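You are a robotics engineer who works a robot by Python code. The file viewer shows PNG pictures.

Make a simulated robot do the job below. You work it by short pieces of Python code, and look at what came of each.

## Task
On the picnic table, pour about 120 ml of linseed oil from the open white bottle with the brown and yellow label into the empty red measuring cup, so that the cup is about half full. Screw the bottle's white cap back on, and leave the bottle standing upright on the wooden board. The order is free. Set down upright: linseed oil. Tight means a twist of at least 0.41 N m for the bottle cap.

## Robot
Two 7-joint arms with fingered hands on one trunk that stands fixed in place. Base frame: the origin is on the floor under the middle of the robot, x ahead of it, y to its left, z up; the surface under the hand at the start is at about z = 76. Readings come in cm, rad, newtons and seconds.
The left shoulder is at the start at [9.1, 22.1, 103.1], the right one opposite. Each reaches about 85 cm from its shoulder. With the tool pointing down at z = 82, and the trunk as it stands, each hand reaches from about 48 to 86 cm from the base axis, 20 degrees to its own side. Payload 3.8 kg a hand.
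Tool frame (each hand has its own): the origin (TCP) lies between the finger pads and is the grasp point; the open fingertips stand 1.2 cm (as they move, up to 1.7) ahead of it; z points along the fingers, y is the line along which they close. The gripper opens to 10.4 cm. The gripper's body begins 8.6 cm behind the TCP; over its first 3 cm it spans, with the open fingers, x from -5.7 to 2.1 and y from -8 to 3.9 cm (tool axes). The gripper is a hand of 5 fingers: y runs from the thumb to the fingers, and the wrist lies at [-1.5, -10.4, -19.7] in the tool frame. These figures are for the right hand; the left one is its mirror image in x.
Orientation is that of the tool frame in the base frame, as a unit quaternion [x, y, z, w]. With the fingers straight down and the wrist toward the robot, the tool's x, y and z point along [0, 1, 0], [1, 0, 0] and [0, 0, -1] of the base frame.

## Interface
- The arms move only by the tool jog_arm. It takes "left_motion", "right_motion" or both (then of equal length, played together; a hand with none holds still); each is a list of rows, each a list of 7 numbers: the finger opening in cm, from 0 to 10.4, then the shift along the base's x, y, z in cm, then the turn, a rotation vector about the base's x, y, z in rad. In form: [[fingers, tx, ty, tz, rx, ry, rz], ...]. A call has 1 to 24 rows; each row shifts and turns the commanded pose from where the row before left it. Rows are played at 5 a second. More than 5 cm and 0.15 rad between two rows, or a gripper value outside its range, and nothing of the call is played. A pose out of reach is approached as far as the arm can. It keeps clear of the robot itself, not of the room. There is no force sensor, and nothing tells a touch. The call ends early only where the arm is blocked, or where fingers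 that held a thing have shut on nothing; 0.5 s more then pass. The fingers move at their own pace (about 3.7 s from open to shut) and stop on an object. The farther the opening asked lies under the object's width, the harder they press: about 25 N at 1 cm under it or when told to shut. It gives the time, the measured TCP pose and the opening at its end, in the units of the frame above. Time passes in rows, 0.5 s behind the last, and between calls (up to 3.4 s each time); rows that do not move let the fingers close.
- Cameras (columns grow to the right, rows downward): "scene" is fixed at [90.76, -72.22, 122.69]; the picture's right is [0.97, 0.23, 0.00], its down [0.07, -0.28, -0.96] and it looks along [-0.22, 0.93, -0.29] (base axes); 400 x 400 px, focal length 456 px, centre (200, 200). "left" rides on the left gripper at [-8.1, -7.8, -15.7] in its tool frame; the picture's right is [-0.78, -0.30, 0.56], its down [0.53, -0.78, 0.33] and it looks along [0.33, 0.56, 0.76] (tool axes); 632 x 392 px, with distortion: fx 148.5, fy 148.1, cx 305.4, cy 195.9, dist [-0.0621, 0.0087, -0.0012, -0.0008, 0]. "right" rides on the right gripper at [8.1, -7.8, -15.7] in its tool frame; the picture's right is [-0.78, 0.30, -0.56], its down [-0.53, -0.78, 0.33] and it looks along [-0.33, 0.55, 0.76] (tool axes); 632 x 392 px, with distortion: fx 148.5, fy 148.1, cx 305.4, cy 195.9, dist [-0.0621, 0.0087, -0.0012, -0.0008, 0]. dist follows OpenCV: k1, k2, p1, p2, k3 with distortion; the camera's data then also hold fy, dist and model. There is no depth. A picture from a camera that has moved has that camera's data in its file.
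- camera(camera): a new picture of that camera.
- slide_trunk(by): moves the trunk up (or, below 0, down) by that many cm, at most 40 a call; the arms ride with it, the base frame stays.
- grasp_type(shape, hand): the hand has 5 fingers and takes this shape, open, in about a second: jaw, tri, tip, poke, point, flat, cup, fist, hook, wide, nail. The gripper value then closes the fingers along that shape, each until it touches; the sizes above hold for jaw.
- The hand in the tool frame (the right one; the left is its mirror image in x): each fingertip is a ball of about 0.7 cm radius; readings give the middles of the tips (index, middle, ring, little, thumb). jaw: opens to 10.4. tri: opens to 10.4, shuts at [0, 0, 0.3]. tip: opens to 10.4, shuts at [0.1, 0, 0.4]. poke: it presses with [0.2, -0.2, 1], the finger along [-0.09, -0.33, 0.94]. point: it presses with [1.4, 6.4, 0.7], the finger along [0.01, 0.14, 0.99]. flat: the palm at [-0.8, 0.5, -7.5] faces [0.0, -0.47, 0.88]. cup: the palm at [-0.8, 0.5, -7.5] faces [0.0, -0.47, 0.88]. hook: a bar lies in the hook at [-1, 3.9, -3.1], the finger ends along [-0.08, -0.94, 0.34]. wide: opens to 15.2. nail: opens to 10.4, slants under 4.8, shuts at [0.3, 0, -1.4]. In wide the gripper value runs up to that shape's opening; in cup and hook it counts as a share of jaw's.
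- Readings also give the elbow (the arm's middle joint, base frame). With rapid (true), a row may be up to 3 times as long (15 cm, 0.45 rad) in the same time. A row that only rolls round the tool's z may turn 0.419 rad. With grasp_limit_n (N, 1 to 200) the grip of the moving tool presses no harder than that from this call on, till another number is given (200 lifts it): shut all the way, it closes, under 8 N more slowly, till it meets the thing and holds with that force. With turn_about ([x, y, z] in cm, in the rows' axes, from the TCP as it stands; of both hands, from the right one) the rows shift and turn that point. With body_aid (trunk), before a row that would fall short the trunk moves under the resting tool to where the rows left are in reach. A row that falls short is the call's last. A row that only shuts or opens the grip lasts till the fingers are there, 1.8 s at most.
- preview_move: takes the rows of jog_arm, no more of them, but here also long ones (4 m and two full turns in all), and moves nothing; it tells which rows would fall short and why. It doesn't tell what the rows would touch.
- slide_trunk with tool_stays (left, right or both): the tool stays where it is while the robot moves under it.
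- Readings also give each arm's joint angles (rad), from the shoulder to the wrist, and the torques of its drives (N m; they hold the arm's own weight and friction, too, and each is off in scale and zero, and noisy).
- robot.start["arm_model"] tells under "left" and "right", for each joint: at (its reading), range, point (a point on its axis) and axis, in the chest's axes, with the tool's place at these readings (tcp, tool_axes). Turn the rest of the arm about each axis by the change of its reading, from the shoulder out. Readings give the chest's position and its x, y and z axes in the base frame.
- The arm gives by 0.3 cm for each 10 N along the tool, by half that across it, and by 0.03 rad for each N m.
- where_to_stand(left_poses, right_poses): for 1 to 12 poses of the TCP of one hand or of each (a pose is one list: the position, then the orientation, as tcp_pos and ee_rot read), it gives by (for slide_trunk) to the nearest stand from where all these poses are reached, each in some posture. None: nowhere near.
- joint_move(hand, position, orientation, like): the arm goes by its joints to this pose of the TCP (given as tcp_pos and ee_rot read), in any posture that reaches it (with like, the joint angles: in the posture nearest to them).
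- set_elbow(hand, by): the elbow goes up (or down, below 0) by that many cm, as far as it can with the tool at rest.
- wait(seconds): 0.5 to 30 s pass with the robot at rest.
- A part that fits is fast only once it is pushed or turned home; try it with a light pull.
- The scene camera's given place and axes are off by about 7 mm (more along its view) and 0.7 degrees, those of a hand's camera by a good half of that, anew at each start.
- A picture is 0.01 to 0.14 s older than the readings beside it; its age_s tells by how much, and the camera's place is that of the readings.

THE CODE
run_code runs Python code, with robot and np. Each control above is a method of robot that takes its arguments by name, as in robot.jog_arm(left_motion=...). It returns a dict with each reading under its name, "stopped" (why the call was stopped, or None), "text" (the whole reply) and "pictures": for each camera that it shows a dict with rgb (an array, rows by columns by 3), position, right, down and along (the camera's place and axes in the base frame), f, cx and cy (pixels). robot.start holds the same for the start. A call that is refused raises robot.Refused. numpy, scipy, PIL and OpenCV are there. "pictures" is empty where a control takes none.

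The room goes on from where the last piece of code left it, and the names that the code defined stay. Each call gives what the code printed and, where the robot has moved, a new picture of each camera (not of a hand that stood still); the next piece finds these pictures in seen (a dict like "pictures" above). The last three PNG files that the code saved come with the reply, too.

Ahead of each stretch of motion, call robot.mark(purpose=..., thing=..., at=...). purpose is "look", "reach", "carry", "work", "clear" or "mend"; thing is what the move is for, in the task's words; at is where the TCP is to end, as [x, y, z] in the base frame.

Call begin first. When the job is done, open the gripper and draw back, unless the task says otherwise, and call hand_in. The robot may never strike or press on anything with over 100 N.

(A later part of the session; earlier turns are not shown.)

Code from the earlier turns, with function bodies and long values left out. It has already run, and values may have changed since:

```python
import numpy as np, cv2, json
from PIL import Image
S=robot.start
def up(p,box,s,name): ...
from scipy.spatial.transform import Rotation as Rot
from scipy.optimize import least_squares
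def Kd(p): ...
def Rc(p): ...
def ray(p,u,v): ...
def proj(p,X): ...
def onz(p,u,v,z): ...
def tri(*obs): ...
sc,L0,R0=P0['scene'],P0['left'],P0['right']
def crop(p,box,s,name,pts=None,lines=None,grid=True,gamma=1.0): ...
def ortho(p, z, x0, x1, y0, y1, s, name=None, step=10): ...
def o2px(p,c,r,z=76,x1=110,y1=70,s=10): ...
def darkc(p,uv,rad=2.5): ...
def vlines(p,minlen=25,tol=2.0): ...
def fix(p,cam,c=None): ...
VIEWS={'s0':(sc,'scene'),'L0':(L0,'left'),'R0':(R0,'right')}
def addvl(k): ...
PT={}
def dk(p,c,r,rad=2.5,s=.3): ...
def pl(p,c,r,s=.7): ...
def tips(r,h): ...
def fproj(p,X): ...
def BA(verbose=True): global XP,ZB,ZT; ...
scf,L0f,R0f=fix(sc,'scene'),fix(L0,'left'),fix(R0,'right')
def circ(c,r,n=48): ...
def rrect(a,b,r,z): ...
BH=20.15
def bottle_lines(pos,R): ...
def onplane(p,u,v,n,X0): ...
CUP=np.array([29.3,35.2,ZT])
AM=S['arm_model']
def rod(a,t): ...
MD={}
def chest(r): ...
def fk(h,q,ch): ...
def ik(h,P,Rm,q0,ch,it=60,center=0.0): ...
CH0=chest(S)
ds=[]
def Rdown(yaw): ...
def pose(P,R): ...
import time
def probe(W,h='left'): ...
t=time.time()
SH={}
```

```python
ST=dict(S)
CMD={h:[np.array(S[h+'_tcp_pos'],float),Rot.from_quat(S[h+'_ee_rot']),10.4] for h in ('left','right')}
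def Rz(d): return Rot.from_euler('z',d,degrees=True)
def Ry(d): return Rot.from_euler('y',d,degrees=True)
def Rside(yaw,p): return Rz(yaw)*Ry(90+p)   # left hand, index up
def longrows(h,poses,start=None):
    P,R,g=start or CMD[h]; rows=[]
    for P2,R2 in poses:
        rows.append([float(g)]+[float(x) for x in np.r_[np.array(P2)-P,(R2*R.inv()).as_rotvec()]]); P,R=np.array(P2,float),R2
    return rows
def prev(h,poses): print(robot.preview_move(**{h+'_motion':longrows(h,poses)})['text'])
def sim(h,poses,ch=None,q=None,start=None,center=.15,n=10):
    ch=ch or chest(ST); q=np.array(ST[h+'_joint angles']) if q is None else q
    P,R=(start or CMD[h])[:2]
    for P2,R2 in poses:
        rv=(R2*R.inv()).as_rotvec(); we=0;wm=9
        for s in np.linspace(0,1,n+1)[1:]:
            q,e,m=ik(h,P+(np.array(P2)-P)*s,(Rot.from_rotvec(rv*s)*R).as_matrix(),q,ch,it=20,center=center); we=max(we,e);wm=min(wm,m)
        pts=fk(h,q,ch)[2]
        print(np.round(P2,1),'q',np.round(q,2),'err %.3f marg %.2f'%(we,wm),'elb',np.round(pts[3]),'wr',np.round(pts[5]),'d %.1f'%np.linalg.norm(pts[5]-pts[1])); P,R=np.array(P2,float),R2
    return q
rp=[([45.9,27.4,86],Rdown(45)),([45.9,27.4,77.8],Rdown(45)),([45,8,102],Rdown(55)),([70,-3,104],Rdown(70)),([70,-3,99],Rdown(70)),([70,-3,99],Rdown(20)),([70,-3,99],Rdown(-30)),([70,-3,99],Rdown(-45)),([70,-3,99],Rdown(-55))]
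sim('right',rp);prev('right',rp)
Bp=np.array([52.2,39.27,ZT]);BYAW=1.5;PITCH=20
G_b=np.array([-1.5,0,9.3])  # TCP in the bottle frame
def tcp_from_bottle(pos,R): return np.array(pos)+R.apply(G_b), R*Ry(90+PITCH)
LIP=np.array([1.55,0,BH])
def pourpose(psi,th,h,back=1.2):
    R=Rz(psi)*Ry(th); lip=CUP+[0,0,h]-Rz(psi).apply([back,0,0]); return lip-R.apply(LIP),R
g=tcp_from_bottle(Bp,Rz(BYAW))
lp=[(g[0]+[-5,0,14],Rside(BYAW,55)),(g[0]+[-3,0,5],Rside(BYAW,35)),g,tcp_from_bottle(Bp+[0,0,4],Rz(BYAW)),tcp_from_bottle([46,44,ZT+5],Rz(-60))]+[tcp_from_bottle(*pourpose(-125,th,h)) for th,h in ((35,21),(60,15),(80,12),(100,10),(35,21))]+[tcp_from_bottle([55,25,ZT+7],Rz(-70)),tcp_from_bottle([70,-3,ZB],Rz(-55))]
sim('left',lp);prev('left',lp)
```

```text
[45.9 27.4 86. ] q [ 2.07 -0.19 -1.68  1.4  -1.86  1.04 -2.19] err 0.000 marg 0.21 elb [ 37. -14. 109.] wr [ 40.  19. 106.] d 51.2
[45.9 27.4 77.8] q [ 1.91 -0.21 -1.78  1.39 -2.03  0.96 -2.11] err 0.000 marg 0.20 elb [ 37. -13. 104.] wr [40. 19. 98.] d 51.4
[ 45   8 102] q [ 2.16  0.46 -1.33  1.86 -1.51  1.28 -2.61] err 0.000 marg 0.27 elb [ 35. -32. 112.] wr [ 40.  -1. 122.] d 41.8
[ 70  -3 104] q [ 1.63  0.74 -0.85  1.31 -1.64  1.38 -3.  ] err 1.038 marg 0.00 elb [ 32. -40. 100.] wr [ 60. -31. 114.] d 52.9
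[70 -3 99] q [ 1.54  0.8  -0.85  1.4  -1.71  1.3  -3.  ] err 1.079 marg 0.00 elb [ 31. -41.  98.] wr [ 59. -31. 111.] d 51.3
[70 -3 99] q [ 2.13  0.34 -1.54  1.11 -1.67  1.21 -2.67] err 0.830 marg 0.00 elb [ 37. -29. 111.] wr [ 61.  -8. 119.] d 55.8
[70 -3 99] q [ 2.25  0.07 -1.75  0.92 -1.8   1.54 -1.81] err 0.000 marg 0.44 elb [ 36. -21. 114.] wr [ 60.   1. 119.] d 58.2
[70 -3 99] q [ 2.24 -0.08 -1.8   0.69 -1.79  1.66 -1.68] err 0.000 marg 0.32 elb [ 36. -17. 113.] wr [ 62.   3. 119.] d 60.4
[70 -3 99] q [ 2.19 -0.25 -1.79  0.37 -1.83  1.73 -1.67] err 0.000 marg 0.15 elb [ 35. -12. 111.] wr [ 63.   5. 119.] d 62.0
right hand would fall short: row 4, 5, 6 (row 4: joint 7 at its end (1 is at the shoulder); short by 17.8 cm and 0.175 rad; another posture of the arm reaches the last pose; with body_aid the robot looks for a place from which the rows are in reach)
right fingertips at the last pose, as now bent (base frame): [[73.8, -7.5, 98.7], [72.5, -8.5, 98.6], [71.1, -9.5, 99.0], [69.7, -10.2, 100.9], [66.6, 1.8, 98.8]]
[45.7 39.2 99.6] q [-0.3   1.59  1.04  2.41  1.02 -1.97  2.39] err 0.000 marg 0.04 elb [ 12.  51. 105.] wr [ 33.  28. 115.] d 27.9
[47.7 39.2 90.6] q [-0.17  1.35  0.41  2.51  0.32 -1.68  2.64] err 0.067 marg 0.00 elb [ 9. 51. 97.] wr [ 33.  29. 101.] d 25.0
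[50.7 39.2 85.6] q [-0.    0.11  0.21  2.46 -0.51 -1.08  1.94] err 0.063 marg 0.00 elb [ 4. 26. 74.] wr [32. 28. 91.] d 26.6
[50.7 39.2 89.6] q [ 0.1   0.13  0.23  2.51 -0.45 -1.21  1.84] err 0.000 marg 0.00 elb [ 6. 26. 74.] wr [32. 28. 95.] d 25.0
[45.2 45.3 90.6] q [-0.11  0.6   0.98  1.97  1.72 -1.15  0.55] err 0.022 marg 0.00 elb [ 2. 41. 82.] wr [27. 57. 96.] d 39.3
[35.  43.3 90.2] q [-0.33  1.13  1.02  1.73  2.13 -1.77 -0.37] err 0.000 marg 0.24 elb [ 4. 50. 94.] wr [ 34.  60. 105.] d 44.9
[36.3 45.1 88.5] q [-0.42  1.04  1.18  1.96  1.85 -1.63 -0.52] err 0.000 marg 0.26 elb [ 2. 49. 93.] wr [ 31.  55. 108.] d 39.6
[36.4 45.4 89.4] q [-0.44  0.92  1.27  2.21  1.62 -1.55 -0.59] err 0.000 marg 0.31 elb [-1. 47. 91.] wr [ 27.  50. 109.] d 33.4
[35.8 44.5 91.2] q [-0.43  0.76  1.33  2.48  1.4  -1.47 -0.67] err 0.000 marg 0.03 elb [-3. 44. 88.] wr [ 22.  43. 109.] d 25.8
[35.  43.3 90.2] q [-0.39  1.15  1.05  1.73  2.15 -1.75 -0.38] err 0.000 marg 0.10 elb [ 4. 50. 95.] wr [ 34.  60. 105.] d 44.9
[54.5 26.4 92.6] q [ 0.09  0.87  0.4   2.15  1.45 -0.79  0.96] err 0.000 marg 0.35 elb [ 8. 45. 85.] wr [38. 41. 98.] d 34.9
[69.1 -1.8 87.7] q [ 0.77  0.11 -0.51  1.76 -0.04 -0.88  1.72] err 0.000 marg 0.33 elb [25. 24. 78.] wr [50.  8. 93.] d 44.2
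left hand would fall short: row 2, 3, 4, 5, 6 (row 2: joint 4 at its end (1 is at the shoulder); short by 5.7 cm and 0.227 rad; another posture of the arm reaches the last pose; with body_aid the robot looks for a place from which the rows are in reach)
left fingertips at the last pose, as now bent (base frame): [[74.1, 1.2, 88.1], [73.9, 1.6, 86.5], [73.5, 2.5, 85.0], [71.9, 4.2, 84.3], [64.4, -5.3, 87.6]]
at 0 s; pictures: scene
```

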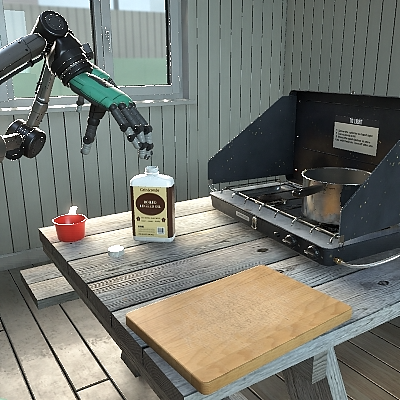

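```python
for X in ([70,-3],[69,-1]):
    prev('right',[([45.9,27.4,86],Rdown(45)),([52,2,104],Rdown(35)),(X+[104],Rdown(25)),(X+[98],Rdown(25))]+[(X+[98],Rdown(y)) for y in (30,35,40,45,50,55,60)])
    prev('right',[([45.9,27.4,86],Rdown(45)),([52,2,104],Rdown(35)),(X+[104],Rdown(25)),(X+[98],Rdown(25))]+[(X+[98],Rdown(y)) for y in (-30,-35,-40,-45,-50,-55,-60)])
def chguess(by):
    x=np.interp(by,[0,10,20,30],[9.09,5.03,2.49,1.29]);z=np.interp(by,[0,10,20,30],[103.1,114.3,125.2,135.3]);pit=np.interp(by,[0,10,20,30],[16.5,9,3,0])
    R=Ry(pit).as_matrix(); return np.array([x,0,z])-R@[3.96,0,0],R
lp2=[(g[0]+[-8,0,9],Rside(BYAW,35))]+lp[2:]
for by in (10,15): print(by); sim('left',lp2,ch=chguess(by),start=[CMD['left'][0]+[0,0,by],CMD['left'][1]],center=.03)
```

```text
right hand would fall short: row 7, 8, 9, 10, 11 (row 7: joint 7 at its end (1 is at the shoulder); short by 0.1 cm and 0.087 rad; another posture of the arm reaches the last pose; with body_aid the robot looks for a place from which the rows are in reach)
right fingertips at the last pose, as now bent (base frame): [[72.3, 2.2, 97.7], [73.9, 1.5, 97.6], [75.3, 0.6, 98.0], [76.5, -0.3, 99.9], [67.0, -8.2, 97.8]]
every row is in reach
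right fingertips at the last pose, as now bent (base frame): [[73.4, -7.8, 97.7], [72.0, -8.7, 97.6], [70.5, -9.6, 98.0], [69.1, -10.2, 99.9], [67.0, 2.0, 97.8]]
right hand would fall short: row 8, 9, 10, 11 (row 8: joint 7 at its end (1 is at the shoulder); short by 0.0 cm and 0.14 rad; another posture of the arm reaches the last pose; with body_aid the robot looks for a place from which the rows are in reach)
right fingertips at the last pose, as now bent (base frame): [[71.3, 4.2, 97.7], [72.9, 3.5, 97.6], [74.3, 2.6, 98.0], [75.5, 1.7, 99.9], [66.0, -6.2, 97.8]]
every row is in reach
right fingertips at the last pose, as now bent (base frame): [[72.4, -5.8, 97.7], [71.0, -6.7, 97.6], [69.5, -7.6, 98.0], [68.1, -8.2, 99.9], [66.0, 4.0, 97.8]]
10
[42.7 39.2 94.6] q [-0.36  1.03  0.21  2.51 -0.08 -1.56  2.54] err 0.103 marg 0.00 elb [  0.  47. 100.] wr [ 27.  28. 104.] d 25.0
[50.7 39.2 85.6] q [-0.15  0.31  0.05  2.1  -0.73 -0.94  2.43] err 0.004 marg 0.00 elb [-1. 31. 87.] wr [32. 28. 91.] d 36.2
[50.7 39.2 89.6] q [-0.1   0.11  0.16  2.19 -0.66 -0.91  2.13] err 0.000 marg 0.32 elb [ 0. 26. 86.] wr [32. 28. 95.] d 33.7
[45.2 45.3 90.6] q [-1.11  1.2   0.83  1.74  0.01  0.48  2.55] err 0.000 marg 0.01 elb [ -2.  50. 110.] wr [27. 57. 96.] d 44.7
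[35.  43.3 90.2] q [-0.69  1.3   0.78  1.58 -0.89  1.42  2.45] err 0.000 marg 0.07 elb [  2.  51. 109.] wr [ 34.  60. 105.] d 48.0
[36.3 45.1 88.5] q [-0.58  1.07  0.85  1.85 -1.36  1.32  2.45] err 0.000 marg 0.49 elb [ -2.  49. 104.] wr [ 31.  55. 108.] d 42.2
[36.4 45.4 89.4] q [-0.53  0.85  0.9   2.12 -1.73  1.29  2.43] err 0.000 marg 0.39 elb [ -5.  46. 100.] wr [ 27.  50. 109.] d 35.6
[35.8 44.5 91.2] q [-0.47  0.58  0.89  2.41 -2.1   1.27  2.33] err 0.000 marg 0.11 elb [-7. 40. 95.] wr [ 22.  43. 109.] d 28.0
[35.  43.3 90.2] q [-0.31  1.14  0.6   1.58 -1.1   1.57  2.55] err 0.000 marg 0.17 elb [  2.  49. 104.] wr [ 34.  60. 105.] d 48.0
[54.5 26.4 92.6] q [ 0.27  1.39 -0.49  1.88 -0.24  0.13  2.83] err 0.000 marg 0.10 elb [  8.  51. 108.] wr [38. 41. 98.] d 41.4
[69.1 -1.8 87.7] q [ 0.78  0.27 -0.82  1.39 -0.21 -0.56  2.22] err 0.000 marg 0.19 elb [23. 28. 92.] wr [50.  8. 93.] d 51.5
15
[42.7 39.2 94.6] q [-0.33  0.41  0.15  2.42 -0.41 -1.3   2.1 ] err 0.042 marg 0.00 elb [-5. 34. 94.] wr [ 26.  28. 105.] d 27.5
[50.7 39.2 85.6] q [-0.15  0.04  0.15  1.91 -0.9  -0.67  2.39] err 0.000 marg 0.13 elb [-1. 24. 91.] wr [32. 28. 91.] d 40.8
[50.7 39.2 89.6] q [-0.13  0.    0.18  2.02 -0.79 -0.73  2.2 ] err 0.000 marg 0.40 elb [-0. 23. 91.] wr [32. 28. 95.] d 38.0
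[45.2 45.3 90.6] q [-0.93  1.33  0.46  1.59  0.34  0.53  2.21] err 0.000 marg 0.22 elb [  0.  51. 115.] wr [27. 57. 96.] d 47.8
[35.  43.3 90.2] q [-0.66  1.42  0.47  1.47 -0.76  1.27  2.28] err 0.000 marg 0.20 elb [  3.  51. 116.] wr [ 34.  60. 105.] d 50.0
[36.3 45.1 88.5] q [-0.6   1.11  0.66  1.76 -1.36  1.17  2.36] err 0.000 marg 0.51 elb [ -2.  49. 110.] wr [ 31.  55. 108.] d 44.2
[36.4 45.4 89.4] q [-0.55  0.84  0.74  2.04 -1.8   1.16  2.38] err 0.000 marg 0.47 elb [ -6.  45. 104.] wr [ 27.  50. 109.] d 37.5
[35.8 44.5 91.2] q [-0.5   0.51  0.74  2.32 -2.21  1.16  2.25] err 0.000 marg 0.19 elb [-8. 38. 98.] wr [ 22.  43. 109.] d 30.3
[35.  43.3 90.2] q [-0.16  1.04  0.4   1.47 -1.23  1.58  2.47] err 0.000 marg 0.25 elb [  3.  48. 106.] wr [ 34.  60. 105.] d 50.0
[54.5 26.4 92.6] q [ 0.23  1.19 -0.5   1.73 -0.48  0.19  2.9 ] err 0.000 marg 0.04 elb [  8.  49. 108.] wr [38. 41. 98.] d 44.8
[69.1 -1.8 87.7] q [ 0.66  0.13 -0.69  1.17 -0.35 -0.38  2.18] err 0.000 marg 0.16 elb [21. 24. 96.] wr [50.  8. 93.] d 55.0
at 0 s; pictures: scene
```

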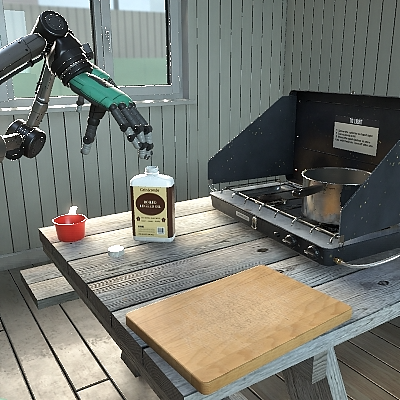

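```python
from scipy.interpolate import PchipInterpolator, CubicSpline
from scipy.spatial.transform import RotationSpline, Slerp
LOG=[]
def upd(r,show=True):
    global ST
    ST={**ST,**{k:v for k,v in r.items() if k!='pictures'}}; LOG.append(dict(ST))
    if r.get('stopped'): print('STOPPED',r['stopped'],r['text'])
    if show: status()
def meas(h): return np.array(ST[h+'_tcp_pos'],float),Rot.from_quat(ST[h+'_ee_rot'])
def status(hs=('left','right')):
    print('t',ST['time'],'chest',ST['chest position'])
    for h in hs:
        P,R=meas(h); print(h,P,'dP',P-CMD[h][0],'dR deg',np.round(np.degrees((R*CMD[h][1].inv()).as_rotvec()),2),'grip',ST[h+'_grip_width'],'\n  q',ST[h+'_joint angles'],'tau',ST[h+'_joint torques'],'elb',ST[h+'_elbow'])
def path(h,poses,n=None,v=3.5,w=.12,start=None):
    P0,R0_=(start or CMD[h])[:2]; Ps=np.array([P0]+[np.array(p[0],float) for p in poses]); Rs=Rot.concatenate([R0_]+[p[1] for p in poses])
    d=[max(np.linalg.norm(Ps[i+1]-Ps[i])/v,(Rs[i+1]*Rs[i].inv()).magnitude()/w,1e-3) for i in range(len(poses))]
    T=np.r_[0,np.cumsum(d)]; n=n or max(2,int(np.ceil(T[-1]+2)))
    k=np.arange(n)+.5; ramp=min(2.5,n/2); sp=np.minimum(1,np.minimum(k,n-k)/ramp); s=np.minimum(np.cumsum(sp)/sp.sum()*T[-1],T[-1])
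    Pi=PchipInterpolator(T,Ps)(s); Ri=(RotationSpline(T,Rs) if len(poses)>1 else Slerp(T,Rs))(s)
    return [(Pi[i],Ri[i]) for i in range(n)]
def torows(h,pts,grip=None):
    P,R,g0=CMD[h]; rows=[]
    for i,(P2,R2) in enumerate(pts):
        gg=g0 if grip is None else (grip[i] if hasattr(grip,'__len__') else grip)
        rows.append([float(gg)]+[float(x) for x in np.r_[np.array(P2)-P,(R2*R.inv()).as_rotvec()]]); P,R=np.array(P2,float),R2
    return rows
def run(left=None,right=None,lg=None,rg=None,show=True,**kw):
    global LAST
    M={h:(p,torows(h,p,gg)) for h,p,gg in (('left',left,lg),('right',right,rg)) if p is not None}
    n=len(next(iter(M.values()))[0])
    for i in range(0,n,24):
        r=robot.jog_arm(**{h+'_motion':M[h][1][i:i+24] for h in M},**kw); LAST=r
        j=min(n,i+24)-1
        for h in M: CMD[h]=[np.array(M[h][0][j][0],float),M[h][0][j][1],M[h][1][j][0]]
        upd(r,False)
        if r.get('stopped') or 'short' in r['text']: print(r['text']); break
    if show: status(tuple(M))
    return r
def cam(c): return fix(robot.camera(camera=c)['pictures'][c],c)
CAPP=np.array([45.89,27.40,ZT])
YC=40
pt=path('right',[([48.5,21,95],Rdown(30)),([45.75,27.55,83.5],Rdown(YC))])
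print(len(pt),robot.preview_move(right_motion=torows('right',pt,6.2))['text'])
robot.mark(purpose='reach',thing="the bottle's white cap",at=[45.75,27.55,77.9])
upd(robot.grasp_type(shape='tri',hand='right'),False)
r=run(right=pt,rg=6.2); print(r['text'])
```

```text
13 every row is in reach
right fingertips at the last pose, as now bent (base frame): [[49.8, 31.7, 83.2], [50.9, 30.4, 83.1], [52.0, 29.1, 83.5], [52.8, 27.8, 85.4], [41.2, 23.7, 83.3]]
t 4.1 chest [5.24, 0.05, 104.15]
right [45.76 27.49 83.53] dP [ 0.01 -0.06  0.03] dR deg [-0.31  0.15 -0.05] grip 6.16 
  q [1.902, -0.208, -1.6, 1.401, -2.059, 1.171, -2.112] tau [9.11, 1.27, 8.34, 0.78, -0.68, -0.22, -0.03] elb [36.7, -13.26, 104.26]
time: 4.1
left_tcp_pos: [33.67, 49.22, 110.39]
left_ee_rot: [0.707, 0.707, 0.0, 0.0]
left_grip_width: 10.38
left_shape: jaw
left_fingertips: [[-0.61, 5.83, 0.36], [1.16, 5.92, 0.39], [2.76, 6.02, -0.05], [4.26, 5.65, -1.94], [0.02, -5.92, 0.21]]
left_joint angles: [-0.201, 1.386, 1.578, 1.866, 1.623, -2.011, 0.12]
left_joint torques: [1.95, 8.31, 3.29, -0.61, -0.04, 0.89, -0.04]
left_elbow: [7.83, 51.25, 100.85]
right_tcp_pos: [45.76, 27.49, 83.53]
right_ee_rot: [0.423, 0.906, -0.003, 0.0]
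right_grip_width: 6.16
right_shape: tri
right_fingertips: [[0.94, 3.84, 0.39], [-0.93, 3.85, 0.35], [-2.47, -0.79, -5.47], [-3.65, -0.93, -6.24], [-0.06, -3.95, 0.35]]
right_joint angles: [1.902, -0.208, -1.6, 1.401, -2.059, 1.171, -2.112]
right_joint torques: [9.11, 1.27, 8.34, 0.78, -0.68, -0.22, -0.03]
right_elbow: [36.7, -13.26, 104.26]
right joints allow a turn about the tool's z of: [0.524, -0.524]
trunk travel left (down, up): [-12.4, 33.3]
chest position: [5.24, 0.05, 104.15]
chest axes: [[0.9587, 0.0, -0.2843], [0.0, 1.0, -0.0001], [0.2843, 0.0001, 0.9587]]
at 4 s; pictures: scene, right
```

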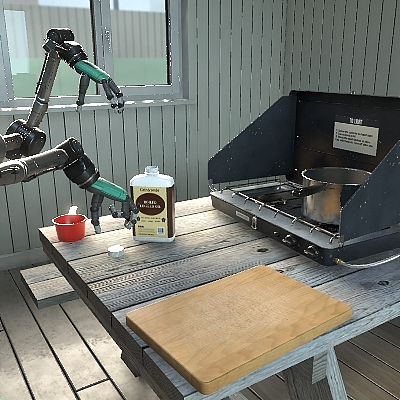

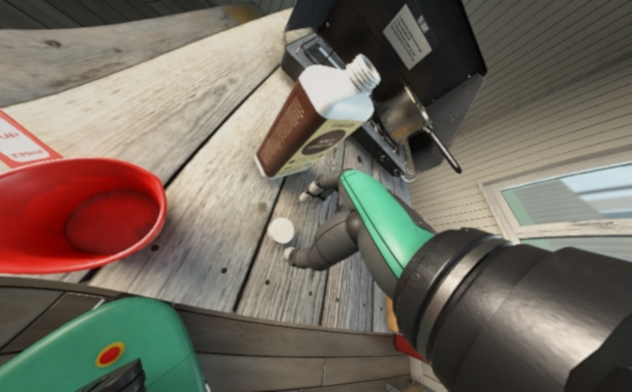

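```python
R1=seen['right'];s1=seen['scene'];ST1=dict(ST)
R1f=fix(R1,'right')
ortho(R1f,ZT,10,70,0,60,16,'a.png'); ortho(L0f,ZT,10,70,0,60,16,'b.png')
crop(R1f,(0,30,420,350),3,'c.png',pts=np.r_[[XP[k] for k in XP if k[0]!='b'],tips(ST,'right')],lines=bottle_lines(Bp,Rz(BYAW)))
```

```text
at 4 s; pictures: a.png, b.png, c.png
```

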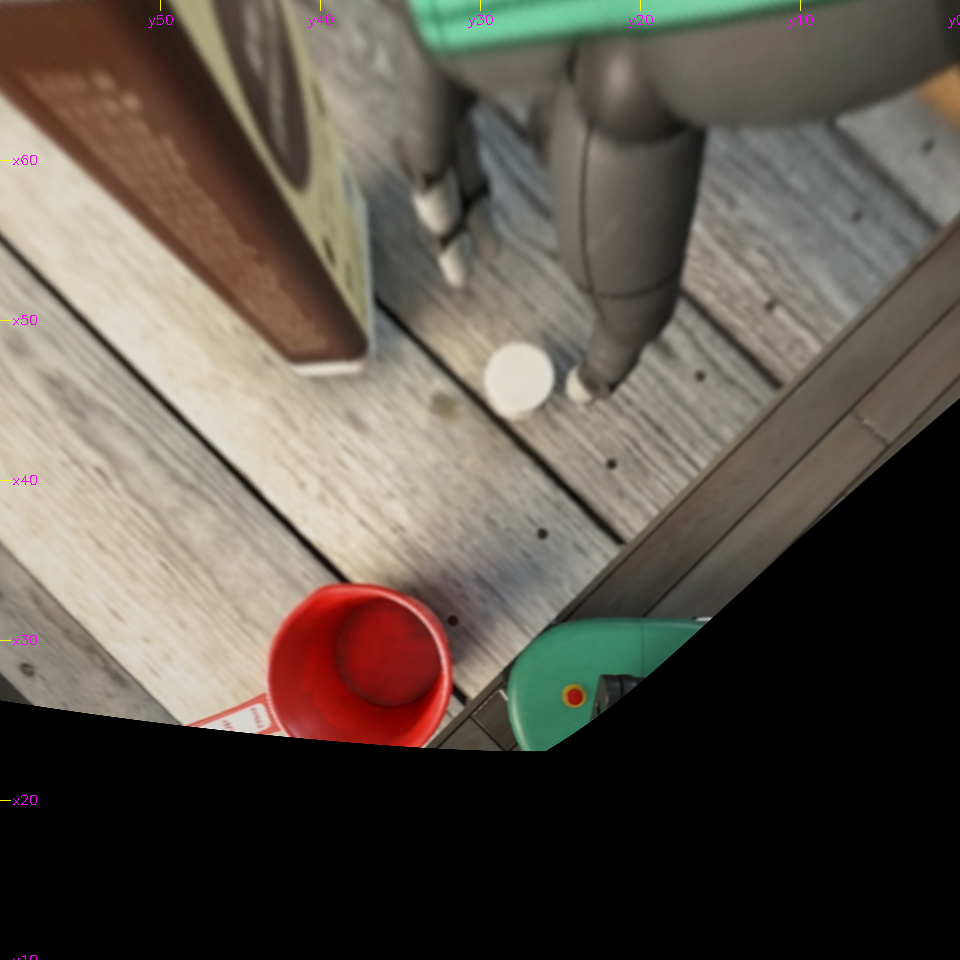

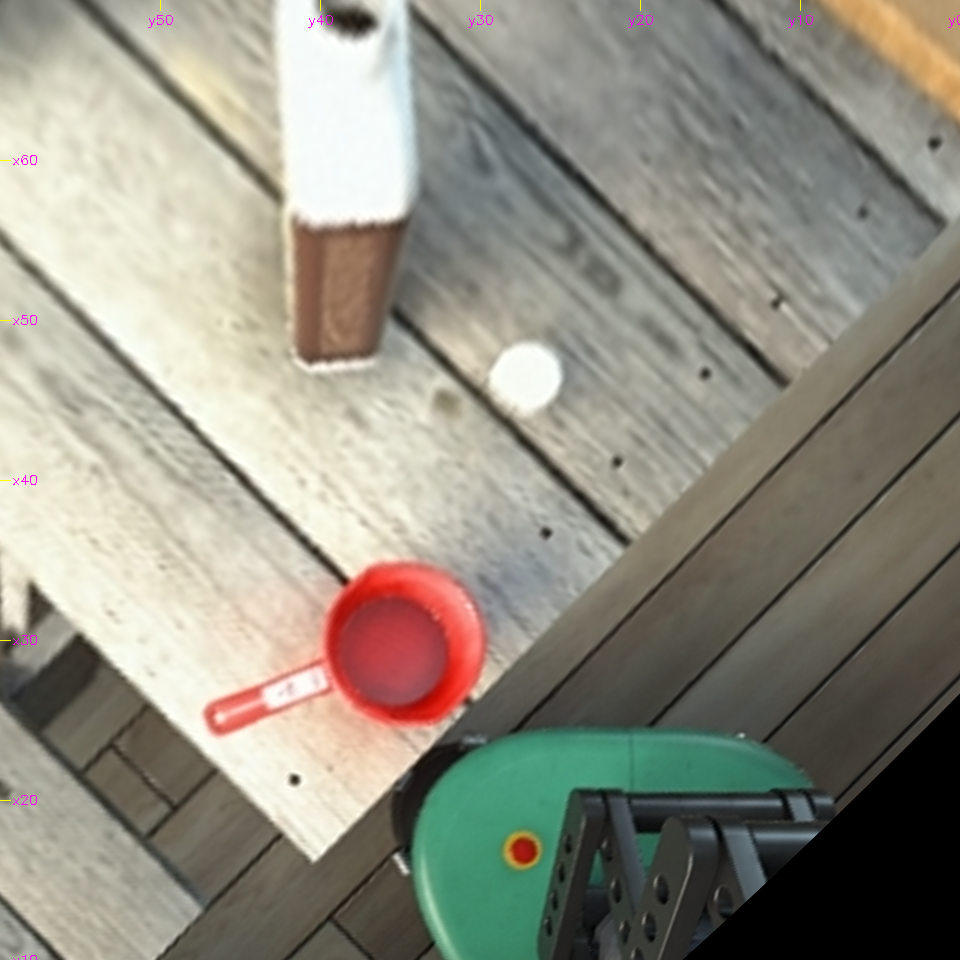

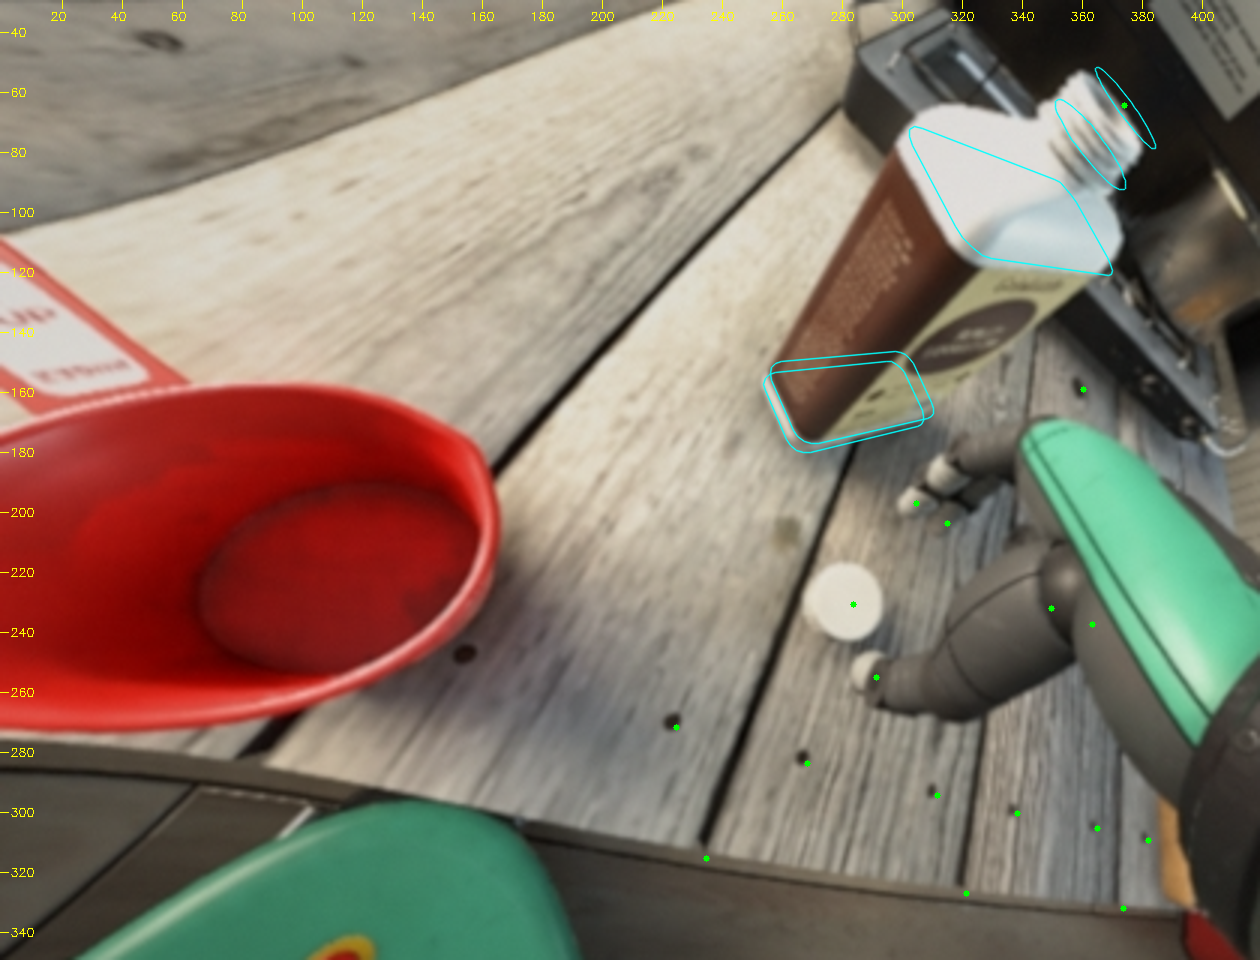

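```python
VIEWS['R1']=(R1,'right'); addvl('R1')
def c3(x,y): return (x/3-.5,30+y/3-.5)
for n,(x,y),rad in (('s1',(672,721),4.5),('s2',(802,758),4),('s3',(931,791),3.5),('s4',(1012,810),2.5),('s5',(1093,825),2.2),('s6',(1145,838),2.2),('knot',(1080,387),4)):
    PT[n][1]['R1']=(*darkc(R1,c3(x,y),rad),.4)
PT['s0']=('t',{'R1':(*darkc(R1,c3(464,654),5),.4),'s0':(70.4,242.9,.4)})
PT['cap'][1]['R1']=(*c3(847,601),.6)
PT['g1'][1]['R1']=(*c3(703,848),1.2)
BA()
R1f=fix(R1,'right');scf,L0f,R0f=fix(sc,'scene'),fix(L0,'left'),fix(R0,'right')
Bp=np.r_[XP['mouth'][:2],ZT];BH=XP['mouth'][2]-ZT
crop(R1f,(245,40,400,190),7,'a.png',lines=bottle_lines(Bp,Rz(BYAW)))
crop(R1f,(255,175,335,275),10,'b.png',lines=[circ(XP['cap'],2.05),circ(np.r_[XP['cap'][:2],ZT],2.05)],pts=tips(ST,'right'))
crop(fix(s1,'scene'),(75,160,180,265),10,'c.png',pts=tips(ST,'right'))
```

```text
scene [-0.271  0.228 -0.261] [-0.106  0.548  0.589] +- [0.309 0.318 0.404] [0.149 0.162 0.072]
left [-0.196  0.399 -0.281] [-0.293  0.186 -0.316] +- [0.18  0.134 0.193] [0.111 0.102 0.123]
right [ 0.001 -0.006  0.219] [-0.096  0.379  0.018] +- [0.133 0.151 0.175] [0.107 0.104 0.121]
table 76.13687656992678 board 78.25282196750022 [0.216 0.236 0.124 0.127 0.219]
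s1 [36.513 26.028 76.138] [('L0', [0.1, 0.0]), ('R0', [0.1, -0.3]), ('s0', [-0.1, -0.1]), ('R1', [-0.1, -0.0])]
s2 [40.948 21.605 76.139] [('L0', [-0.1, 0.2]), ('R0', [-0.0, -0.1]), ('R1', [0.1, 0.2])]
s3 [46.536 15.982 76.126] [('L0', [0.1, -0.1]), ('R0', [-0.1, -0.0]), ('R1', [0.1, 0.0])]
s4 [51.001 11.525 76.156] [('L0', [-0.0, 0.4]), ('R0', [0.3, -0.0]), ('R1', [-0.1, -0.0])]
s5 [56.689  6.033 76.132] [('L0', [0.1, -0.2]), ('R0', [-0.1, 0.0]), ('R1', [-0.1, -0.2])]
s6 [61.114  1.527 76.13 ] [('L0', [-0.1, -0.3]), ('R0', [-0.1, 0.2]), ('R1', [-0.1, -0.0])]
knot [82.124 37.362 76.137] [('L0', [0.1, 0.1]), ('R0', [-0.2, 0.1]), ('s0', [0.3, 0.1]), ('R1', [0.4, 0.1])]
corner [15.795 40.345 76.141] [('L0', [-0.2, 0.0]), ('s0', [-0.2, 0.4])]
g1 [35.806 20.734 76.135] [('L0', [-0.1, 0.2]), ('R0', [-0.0, -0.9]), ('s0', [0.1, -0.5]), ('R1', [-0.2, 0.7])]
g2 [45.82  10.737 76.134] [('L0', [-0.0, 0.0]), ('R0', [0.3, -0.1]), ('s0', [-0.2, -0.5])]
g3 [55.863  0.684 76.137] [('L0', [0.1, 0.1]), ('R0', [0.2, 0.5]), ('s0', [0.8, -0.1])]
cap [45.701 27.575 77.515] [('s0', [-0.4, 0.0]), ('R0', [0.2, -0.5]), ('L0', [0.2, 0.7]), ('R1', [0.2, -0.1])]
mouth [52.006 39.532 96.369] [('s0', [-0.1, 0.1]), ('L0', [-0.1, -0.0])]
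b1 [83.307 23.744 78.287] [('s0', [0.5, 1.0]), ('L0', [0.1, 0.6]), ('R0', [0.0, 0.1])]
b2 [60.134 -2.846 78.238] [('s0', [-0.4, -0.3]), ('L0', [-0.1, -0.3]), ('R0', [-0.1, -0.0])]
b3 [ 78.746 -18.65   78.221] [('s0', [-0.7, -0.3]), ('L0', [-0.6, -0.7]), ('R0', [0.0, 0.1])]
b4 [101.867   8.318  78.265] [('s0', [-0.4, 0.8]), ('L0', [-0.2, -0.0]), ('R0', [0.0, -0.3])]
s0 [31.011 31.727 76.137] [('R1', [-0.1, 0.1]), ('s0', [0.3, 0.0])]
at 4 s; pictures: a.png, b.png, c.png
```

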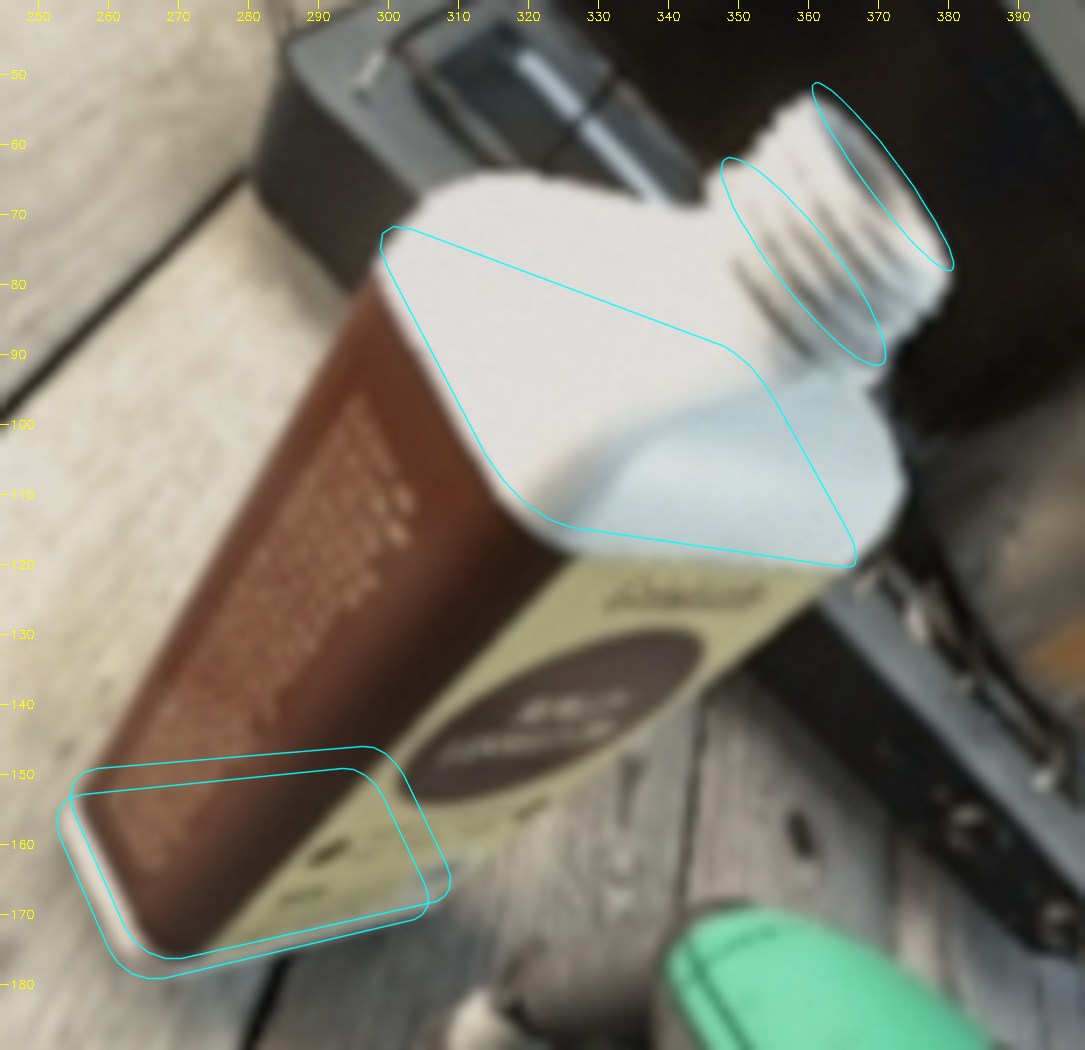

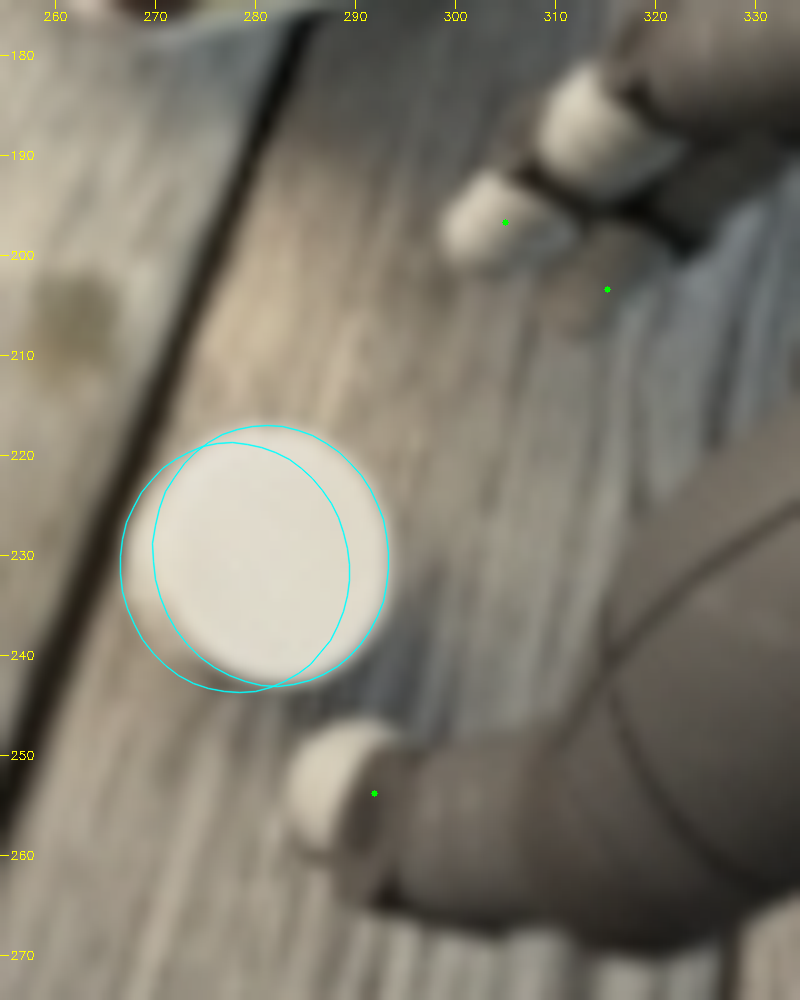

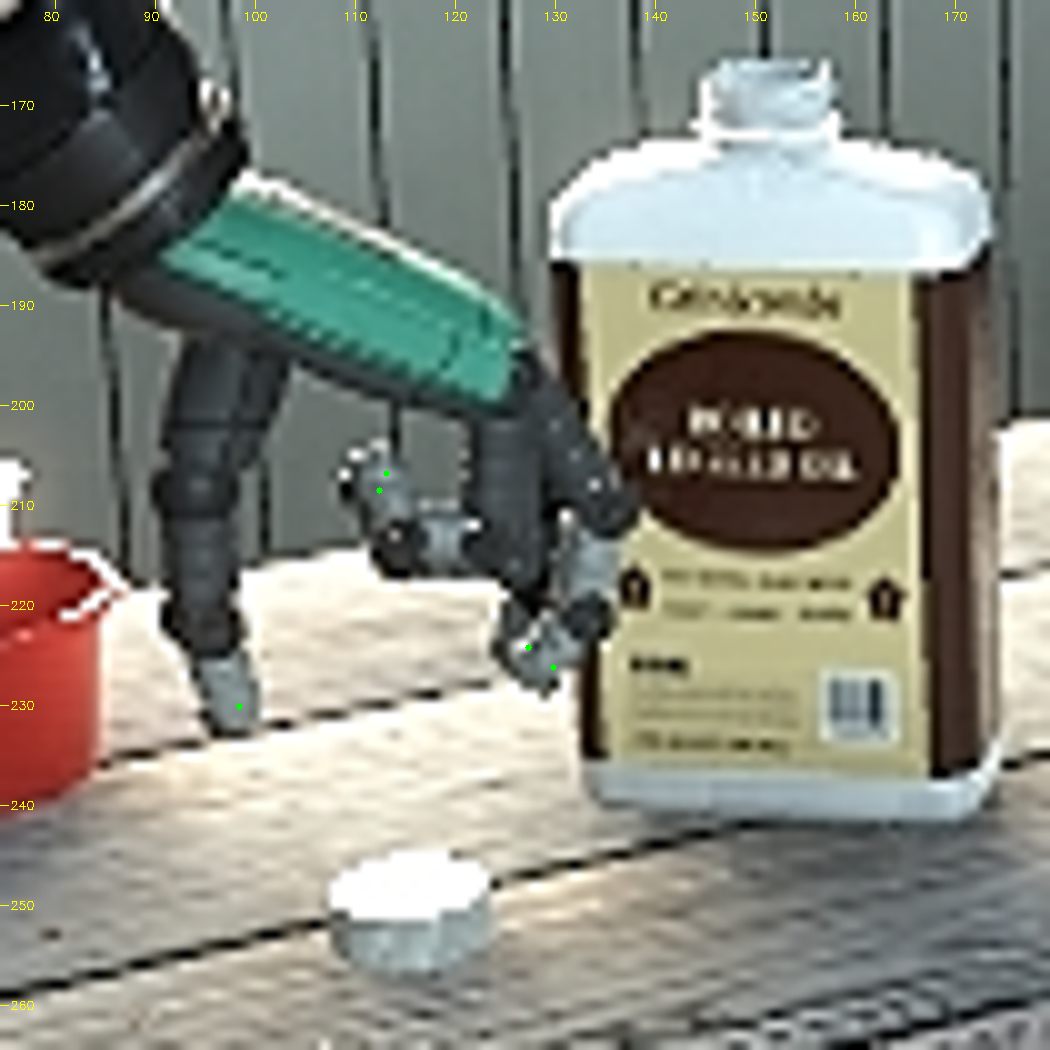

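```python
PT['mouth'][1]['R1']=(370.1,65.3,.5); BA(False)
CAPP=np.r_[XP['cap'][:2],ZT]; print(CAPP,XP['cap'],XP['mouth'])
tgt=CAPP+[0,0,1.22]-Rdown(YC).apply([0,.08,0])
robot.mark(purpose='reach',thing="the bottle's white cap",at=list(map(float,tgt)))
pt=path('right',[(tgt,Rdown(YC))],n=5)
r=run(right=pt+[pt[-1]]*2,rg=[6.2,5.8,5.4,5.4,5.4,3.0,3.0]); print(ST['right_fingertips'])
R2=cam('right');s2=cam('scene')
ls=[circ(XP['cap'],2.0),circ(CAPP,2.0)]
crop(R2,(265,170,345,270),10,'a.png',lines=ls,pts=tips(ST,'right'))
crop(s2,(80,210,150,270),14,'b.png',lines=ls,pts=tips(ST,'right'))
```

```text
scene [-0.255  0.23  -0.263] [-0.112  0.551  0.59 ] +- [0.308 0.318 0.404] [0.148 0.161 0.071]
left [-0.205  0.406 -0.268] [-0.289  0.186 -0.325] +- [0.179 0.133 0.191] [0.111 0.101 0.123]
right [ 0.013 -0.017  0.227] [-0.095  0.375  0.028] +- [0.132 0.148 0.175] [0.106 0.103 0.12 ]
table 76.12526536425648 board 78.24333463443647 [0.215 0.235 0.121 0.125 0.218]
[45.721 27.583 76.125] [45.721 27.583 77.503] [52.022 39.567 96.298]
t 6.8 chest [5.26, 0.06, 104.1]
right [45.74 27.4  77.34] dP [ 0.08  -0.131 -0.005] dR deg [-0.31  0.15 -0.05] grip 3.28 
  q [1.705, -0.209, -1.607, 1.388, -2.255, 1.166, -2.117] tau [8.93, -0.6, 7.63, 1.77, -0.64, -0.23, 0.0] elb [36.85, -13.35, 98.43]
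[[1.02, 2.4, 0.32], [-0.87, 2.49, 0.36], [-2.49, -0.71, -6.2], [-3.56, -0.71, -6.75], [0.06, -2.29, 0.33]]
at 7 s; pictures: scene, right, a.png, b.png
```

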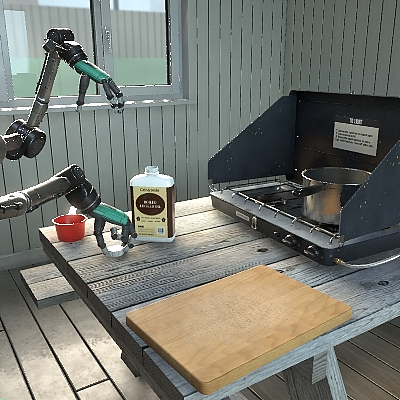

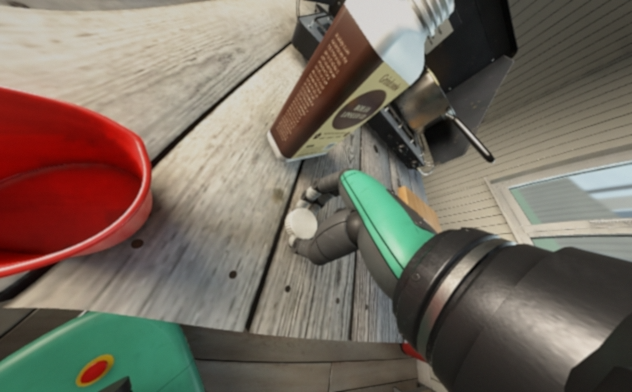

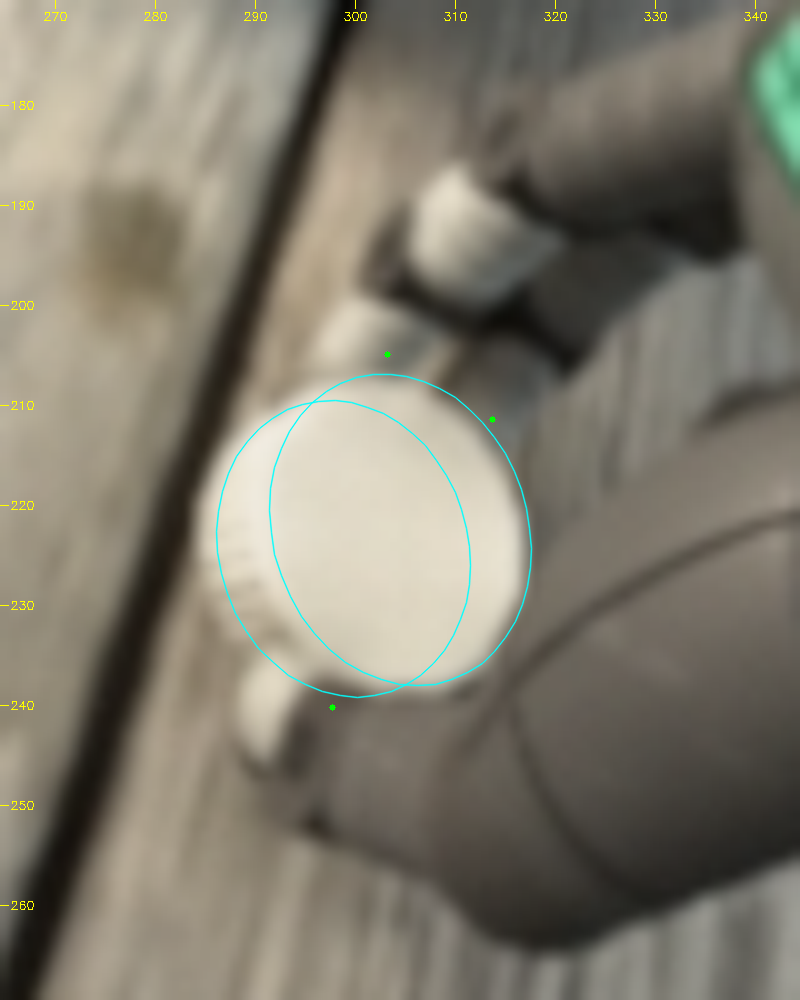

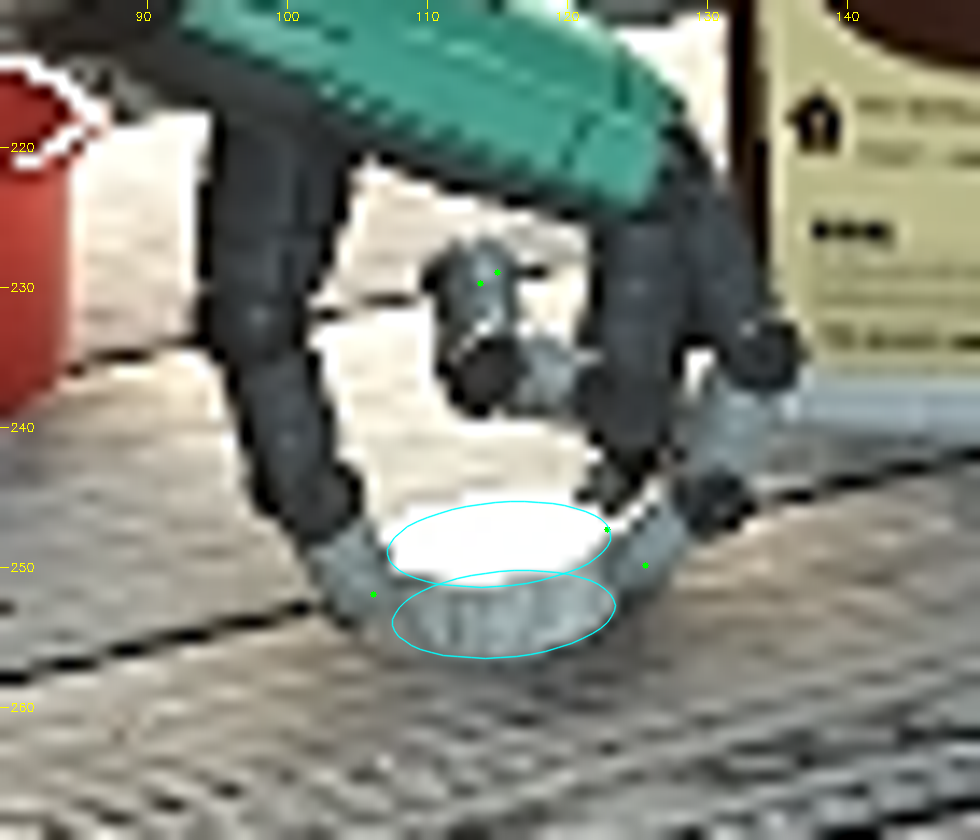

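```python
R2=seen['right'];ST2=dict(ST);VIEWS['R2']=(R2,'right');addvl('R2')
R2f=fix(R2,'right')
for n,rad in (('s0',7),('s1',5.5),('s2',4),('s3',3)):
    PT[n][1]['R2']=(*darkc(R2,proj(R2f,XP[n])[0],rad),.5)
BA()
def F(k): return fix(*VIEWS[k])
CUP=np.array([29.05,35.5,ZT])
def cuplines(rb=3.35,zb=.2,ro=4.45,ri=4.15,h=5.4): return [circ(CUP+[0,0,zb],rb),circ(CUP+[0,0,h],ro),circ(CUP+[0,0,h],ri)]
def stack(names,out,axis=1):
    ims=[np.array(Image.open(n)) for n in names]; m=max(i.shape[1-axis] for i in ims)
    ims=[np.pad(i,[(0,m-i.shape[0]),(0,0),(0,0)] if axis==1 else [(0,0),(0,m-i.shape[1]),(0,0)]) for i in ims]
    Image.fromarray(np.concatenate(ims,axis)).save(out)
def opanel(views,z,c,half,s,out):
    ims=[]
    for p in views:
        a=ortho(p,z,c[0]-half,c[0]+half,c[1]-half,c[1]+half,s).copy()[:2*half*s,:2*half*s]
        for k in range(0,2*half+1):
            for j in range(0,2*half+1): cv2.circle(a,(k*s,j*s),3 if k==j==half else 1,(0,255,255),-1)
        ims.append(a)
    a=np.concatenate(ims,1)
    if out: Image.fromarray(a).save(out)
    return a
opanel([F('L0'),F('R1'),F('R2')],ZT+5.4,CUP,6,40,'a.png')
opanel([F('L0'),F('R1'),F('R2')],ZT+.2,CUP,6,40,'b.png')
Bp=np.r_[XP['mouth'][:2],ZT];BH=XP['mouth'][2]-ZT;BYAW=0
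crop(F('R2'),(255,0,465,175),6,'c.png',lines=bottle_lines(Bp,Rz(BYAW)))
```

```text
scene [-0.159  0.256 -0.347] [-0.123  0.574  0.597] +- [0.306 0.319 0.396] [0.148 0.161 0.071]
left [-0.3    0.467 -0.175] [-0.294  0.155 -0.325] +- [0.176 0.132 0.19 ] [0.111 0.101 0.122]
right [ 0.102 -0.185  0.367] [-0.17   0.163  0.061] +- [0.13  0.141 0.173] [0.102 0.095 0.119]
table 75.99843800824735 board 78.11788307757034 [0.211 0.232 0.118 0.119 0.214]
s1 [36.564 26.19  76.005] [('L0', [0.1, 0.1]), ('R0', [0.2, -0.2]), ('s0', [-0.2, -0.1]), ('R1', [-0.8, 0.1]), ('R2', [0.8, -0.3])]
s2 [41.023 21.759 75.995] [('L0', [-0.1, 0.3]), ('R0', [-0.0, -0.0]), ('R1', [-0.5, 0.2]), ('R2', [0.8, -0.1])]
s3 [46.635 16.11  75.981] [('L0', [0.1, -0.1]), ('R0', [-0.1, 0.0]), ('R1', [-0.2, 0.1]), ('R2', [0.6, -0.2])]
s4 [51.131 11.64  76.021] [('L0', [-0.0, 0.3]), ('R0', [0.3, -0.1]), ('R1', [-0.2, 0.0])]
s5 [56.827  6.141 75.994] [('L0', [0.1, -0.3]), ('R0', [-0.1, 0.0]), ('R1', [-0.1, -0.1])]
s6 [61.256  1.633 75.99 ] [('L0', [-0.2, -0.3]), ('R0', [-0.2, 0.2]), ('R1', [-0.0, 0.1])]
knot [82.303 37.533 75.995] [('L0', [0.1, 0.1]), ('R0', [-0.2, 0.2]), ('s0', [0.4, 0.1]), ('R1', [0.5, -0.1])]
corner [15.833 40.514 76.003] [('L0', [-0.2, 0.0]), ('s0', [-0.2, 0.4])]
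g1 [35.887 20.873 75.999] [('L0', [-0.1, 0.2]), ('R0', [0.3, -1.0]), ('s0', [0.2, -0.5]), ('R1', [-0.7, 0.7])]
g2 [45.916 10.855 75.996] [('L0', [-0.0, 0.0]), ('R0', [0.3, -0.1]), ('s0', [-0.2, -0.4])]
g3 [55.979  0.787 75.999] [('L0', [0.1, 0.1]), ('R0', [0.1, 0.6]), ('s0', [0.9, -0.0])]
cap [45.82  27.722 77.431] [('s0', [-0.3, -0.1]), ('R0', [0.3, -0.5]), ('L0', [0.1, 0.5]), ('R1', [0.1, -0.1])]
mouth [52.143 39.672 96.235] [('s0', [-0.0, 0.3]), ('L0', [0.0, -0.1]), ('R1', [-0.0, -0.1])]
b1 [83.484 23.881 78.153] [('s0', [0.5, 1.0]), ('L0', [0.1, 0.6]), ('R0', [-0.0, 0.1])]
b2 [60.258 -2.751 78.105] [('s0', [-0.2, -0.2]), ('L0', [-0.1, -0.3]), ('R0', [-0.1, -0.0])]
b3 [ 78.878 -18.561  78.085] [('s0', [-0.6, -0.3]), ('L0', [-0.5, -0.6]), ('R0', [0.1, 0.1])]
b4 [102.059   8.432  78.129] [('s0', [-0.4, 0.9]), ('L0', [-0.2, -0.0]), ('R0', [0.1, -0.4])]
s0 [31.023 31.942 76.004] [('R1', [-1.1, 0.0]), ('s0', [0.2, -0.1]), ('R2', [1.2, 0.1])]
at 7 s; pictures: a.png, b.png, c.png
```

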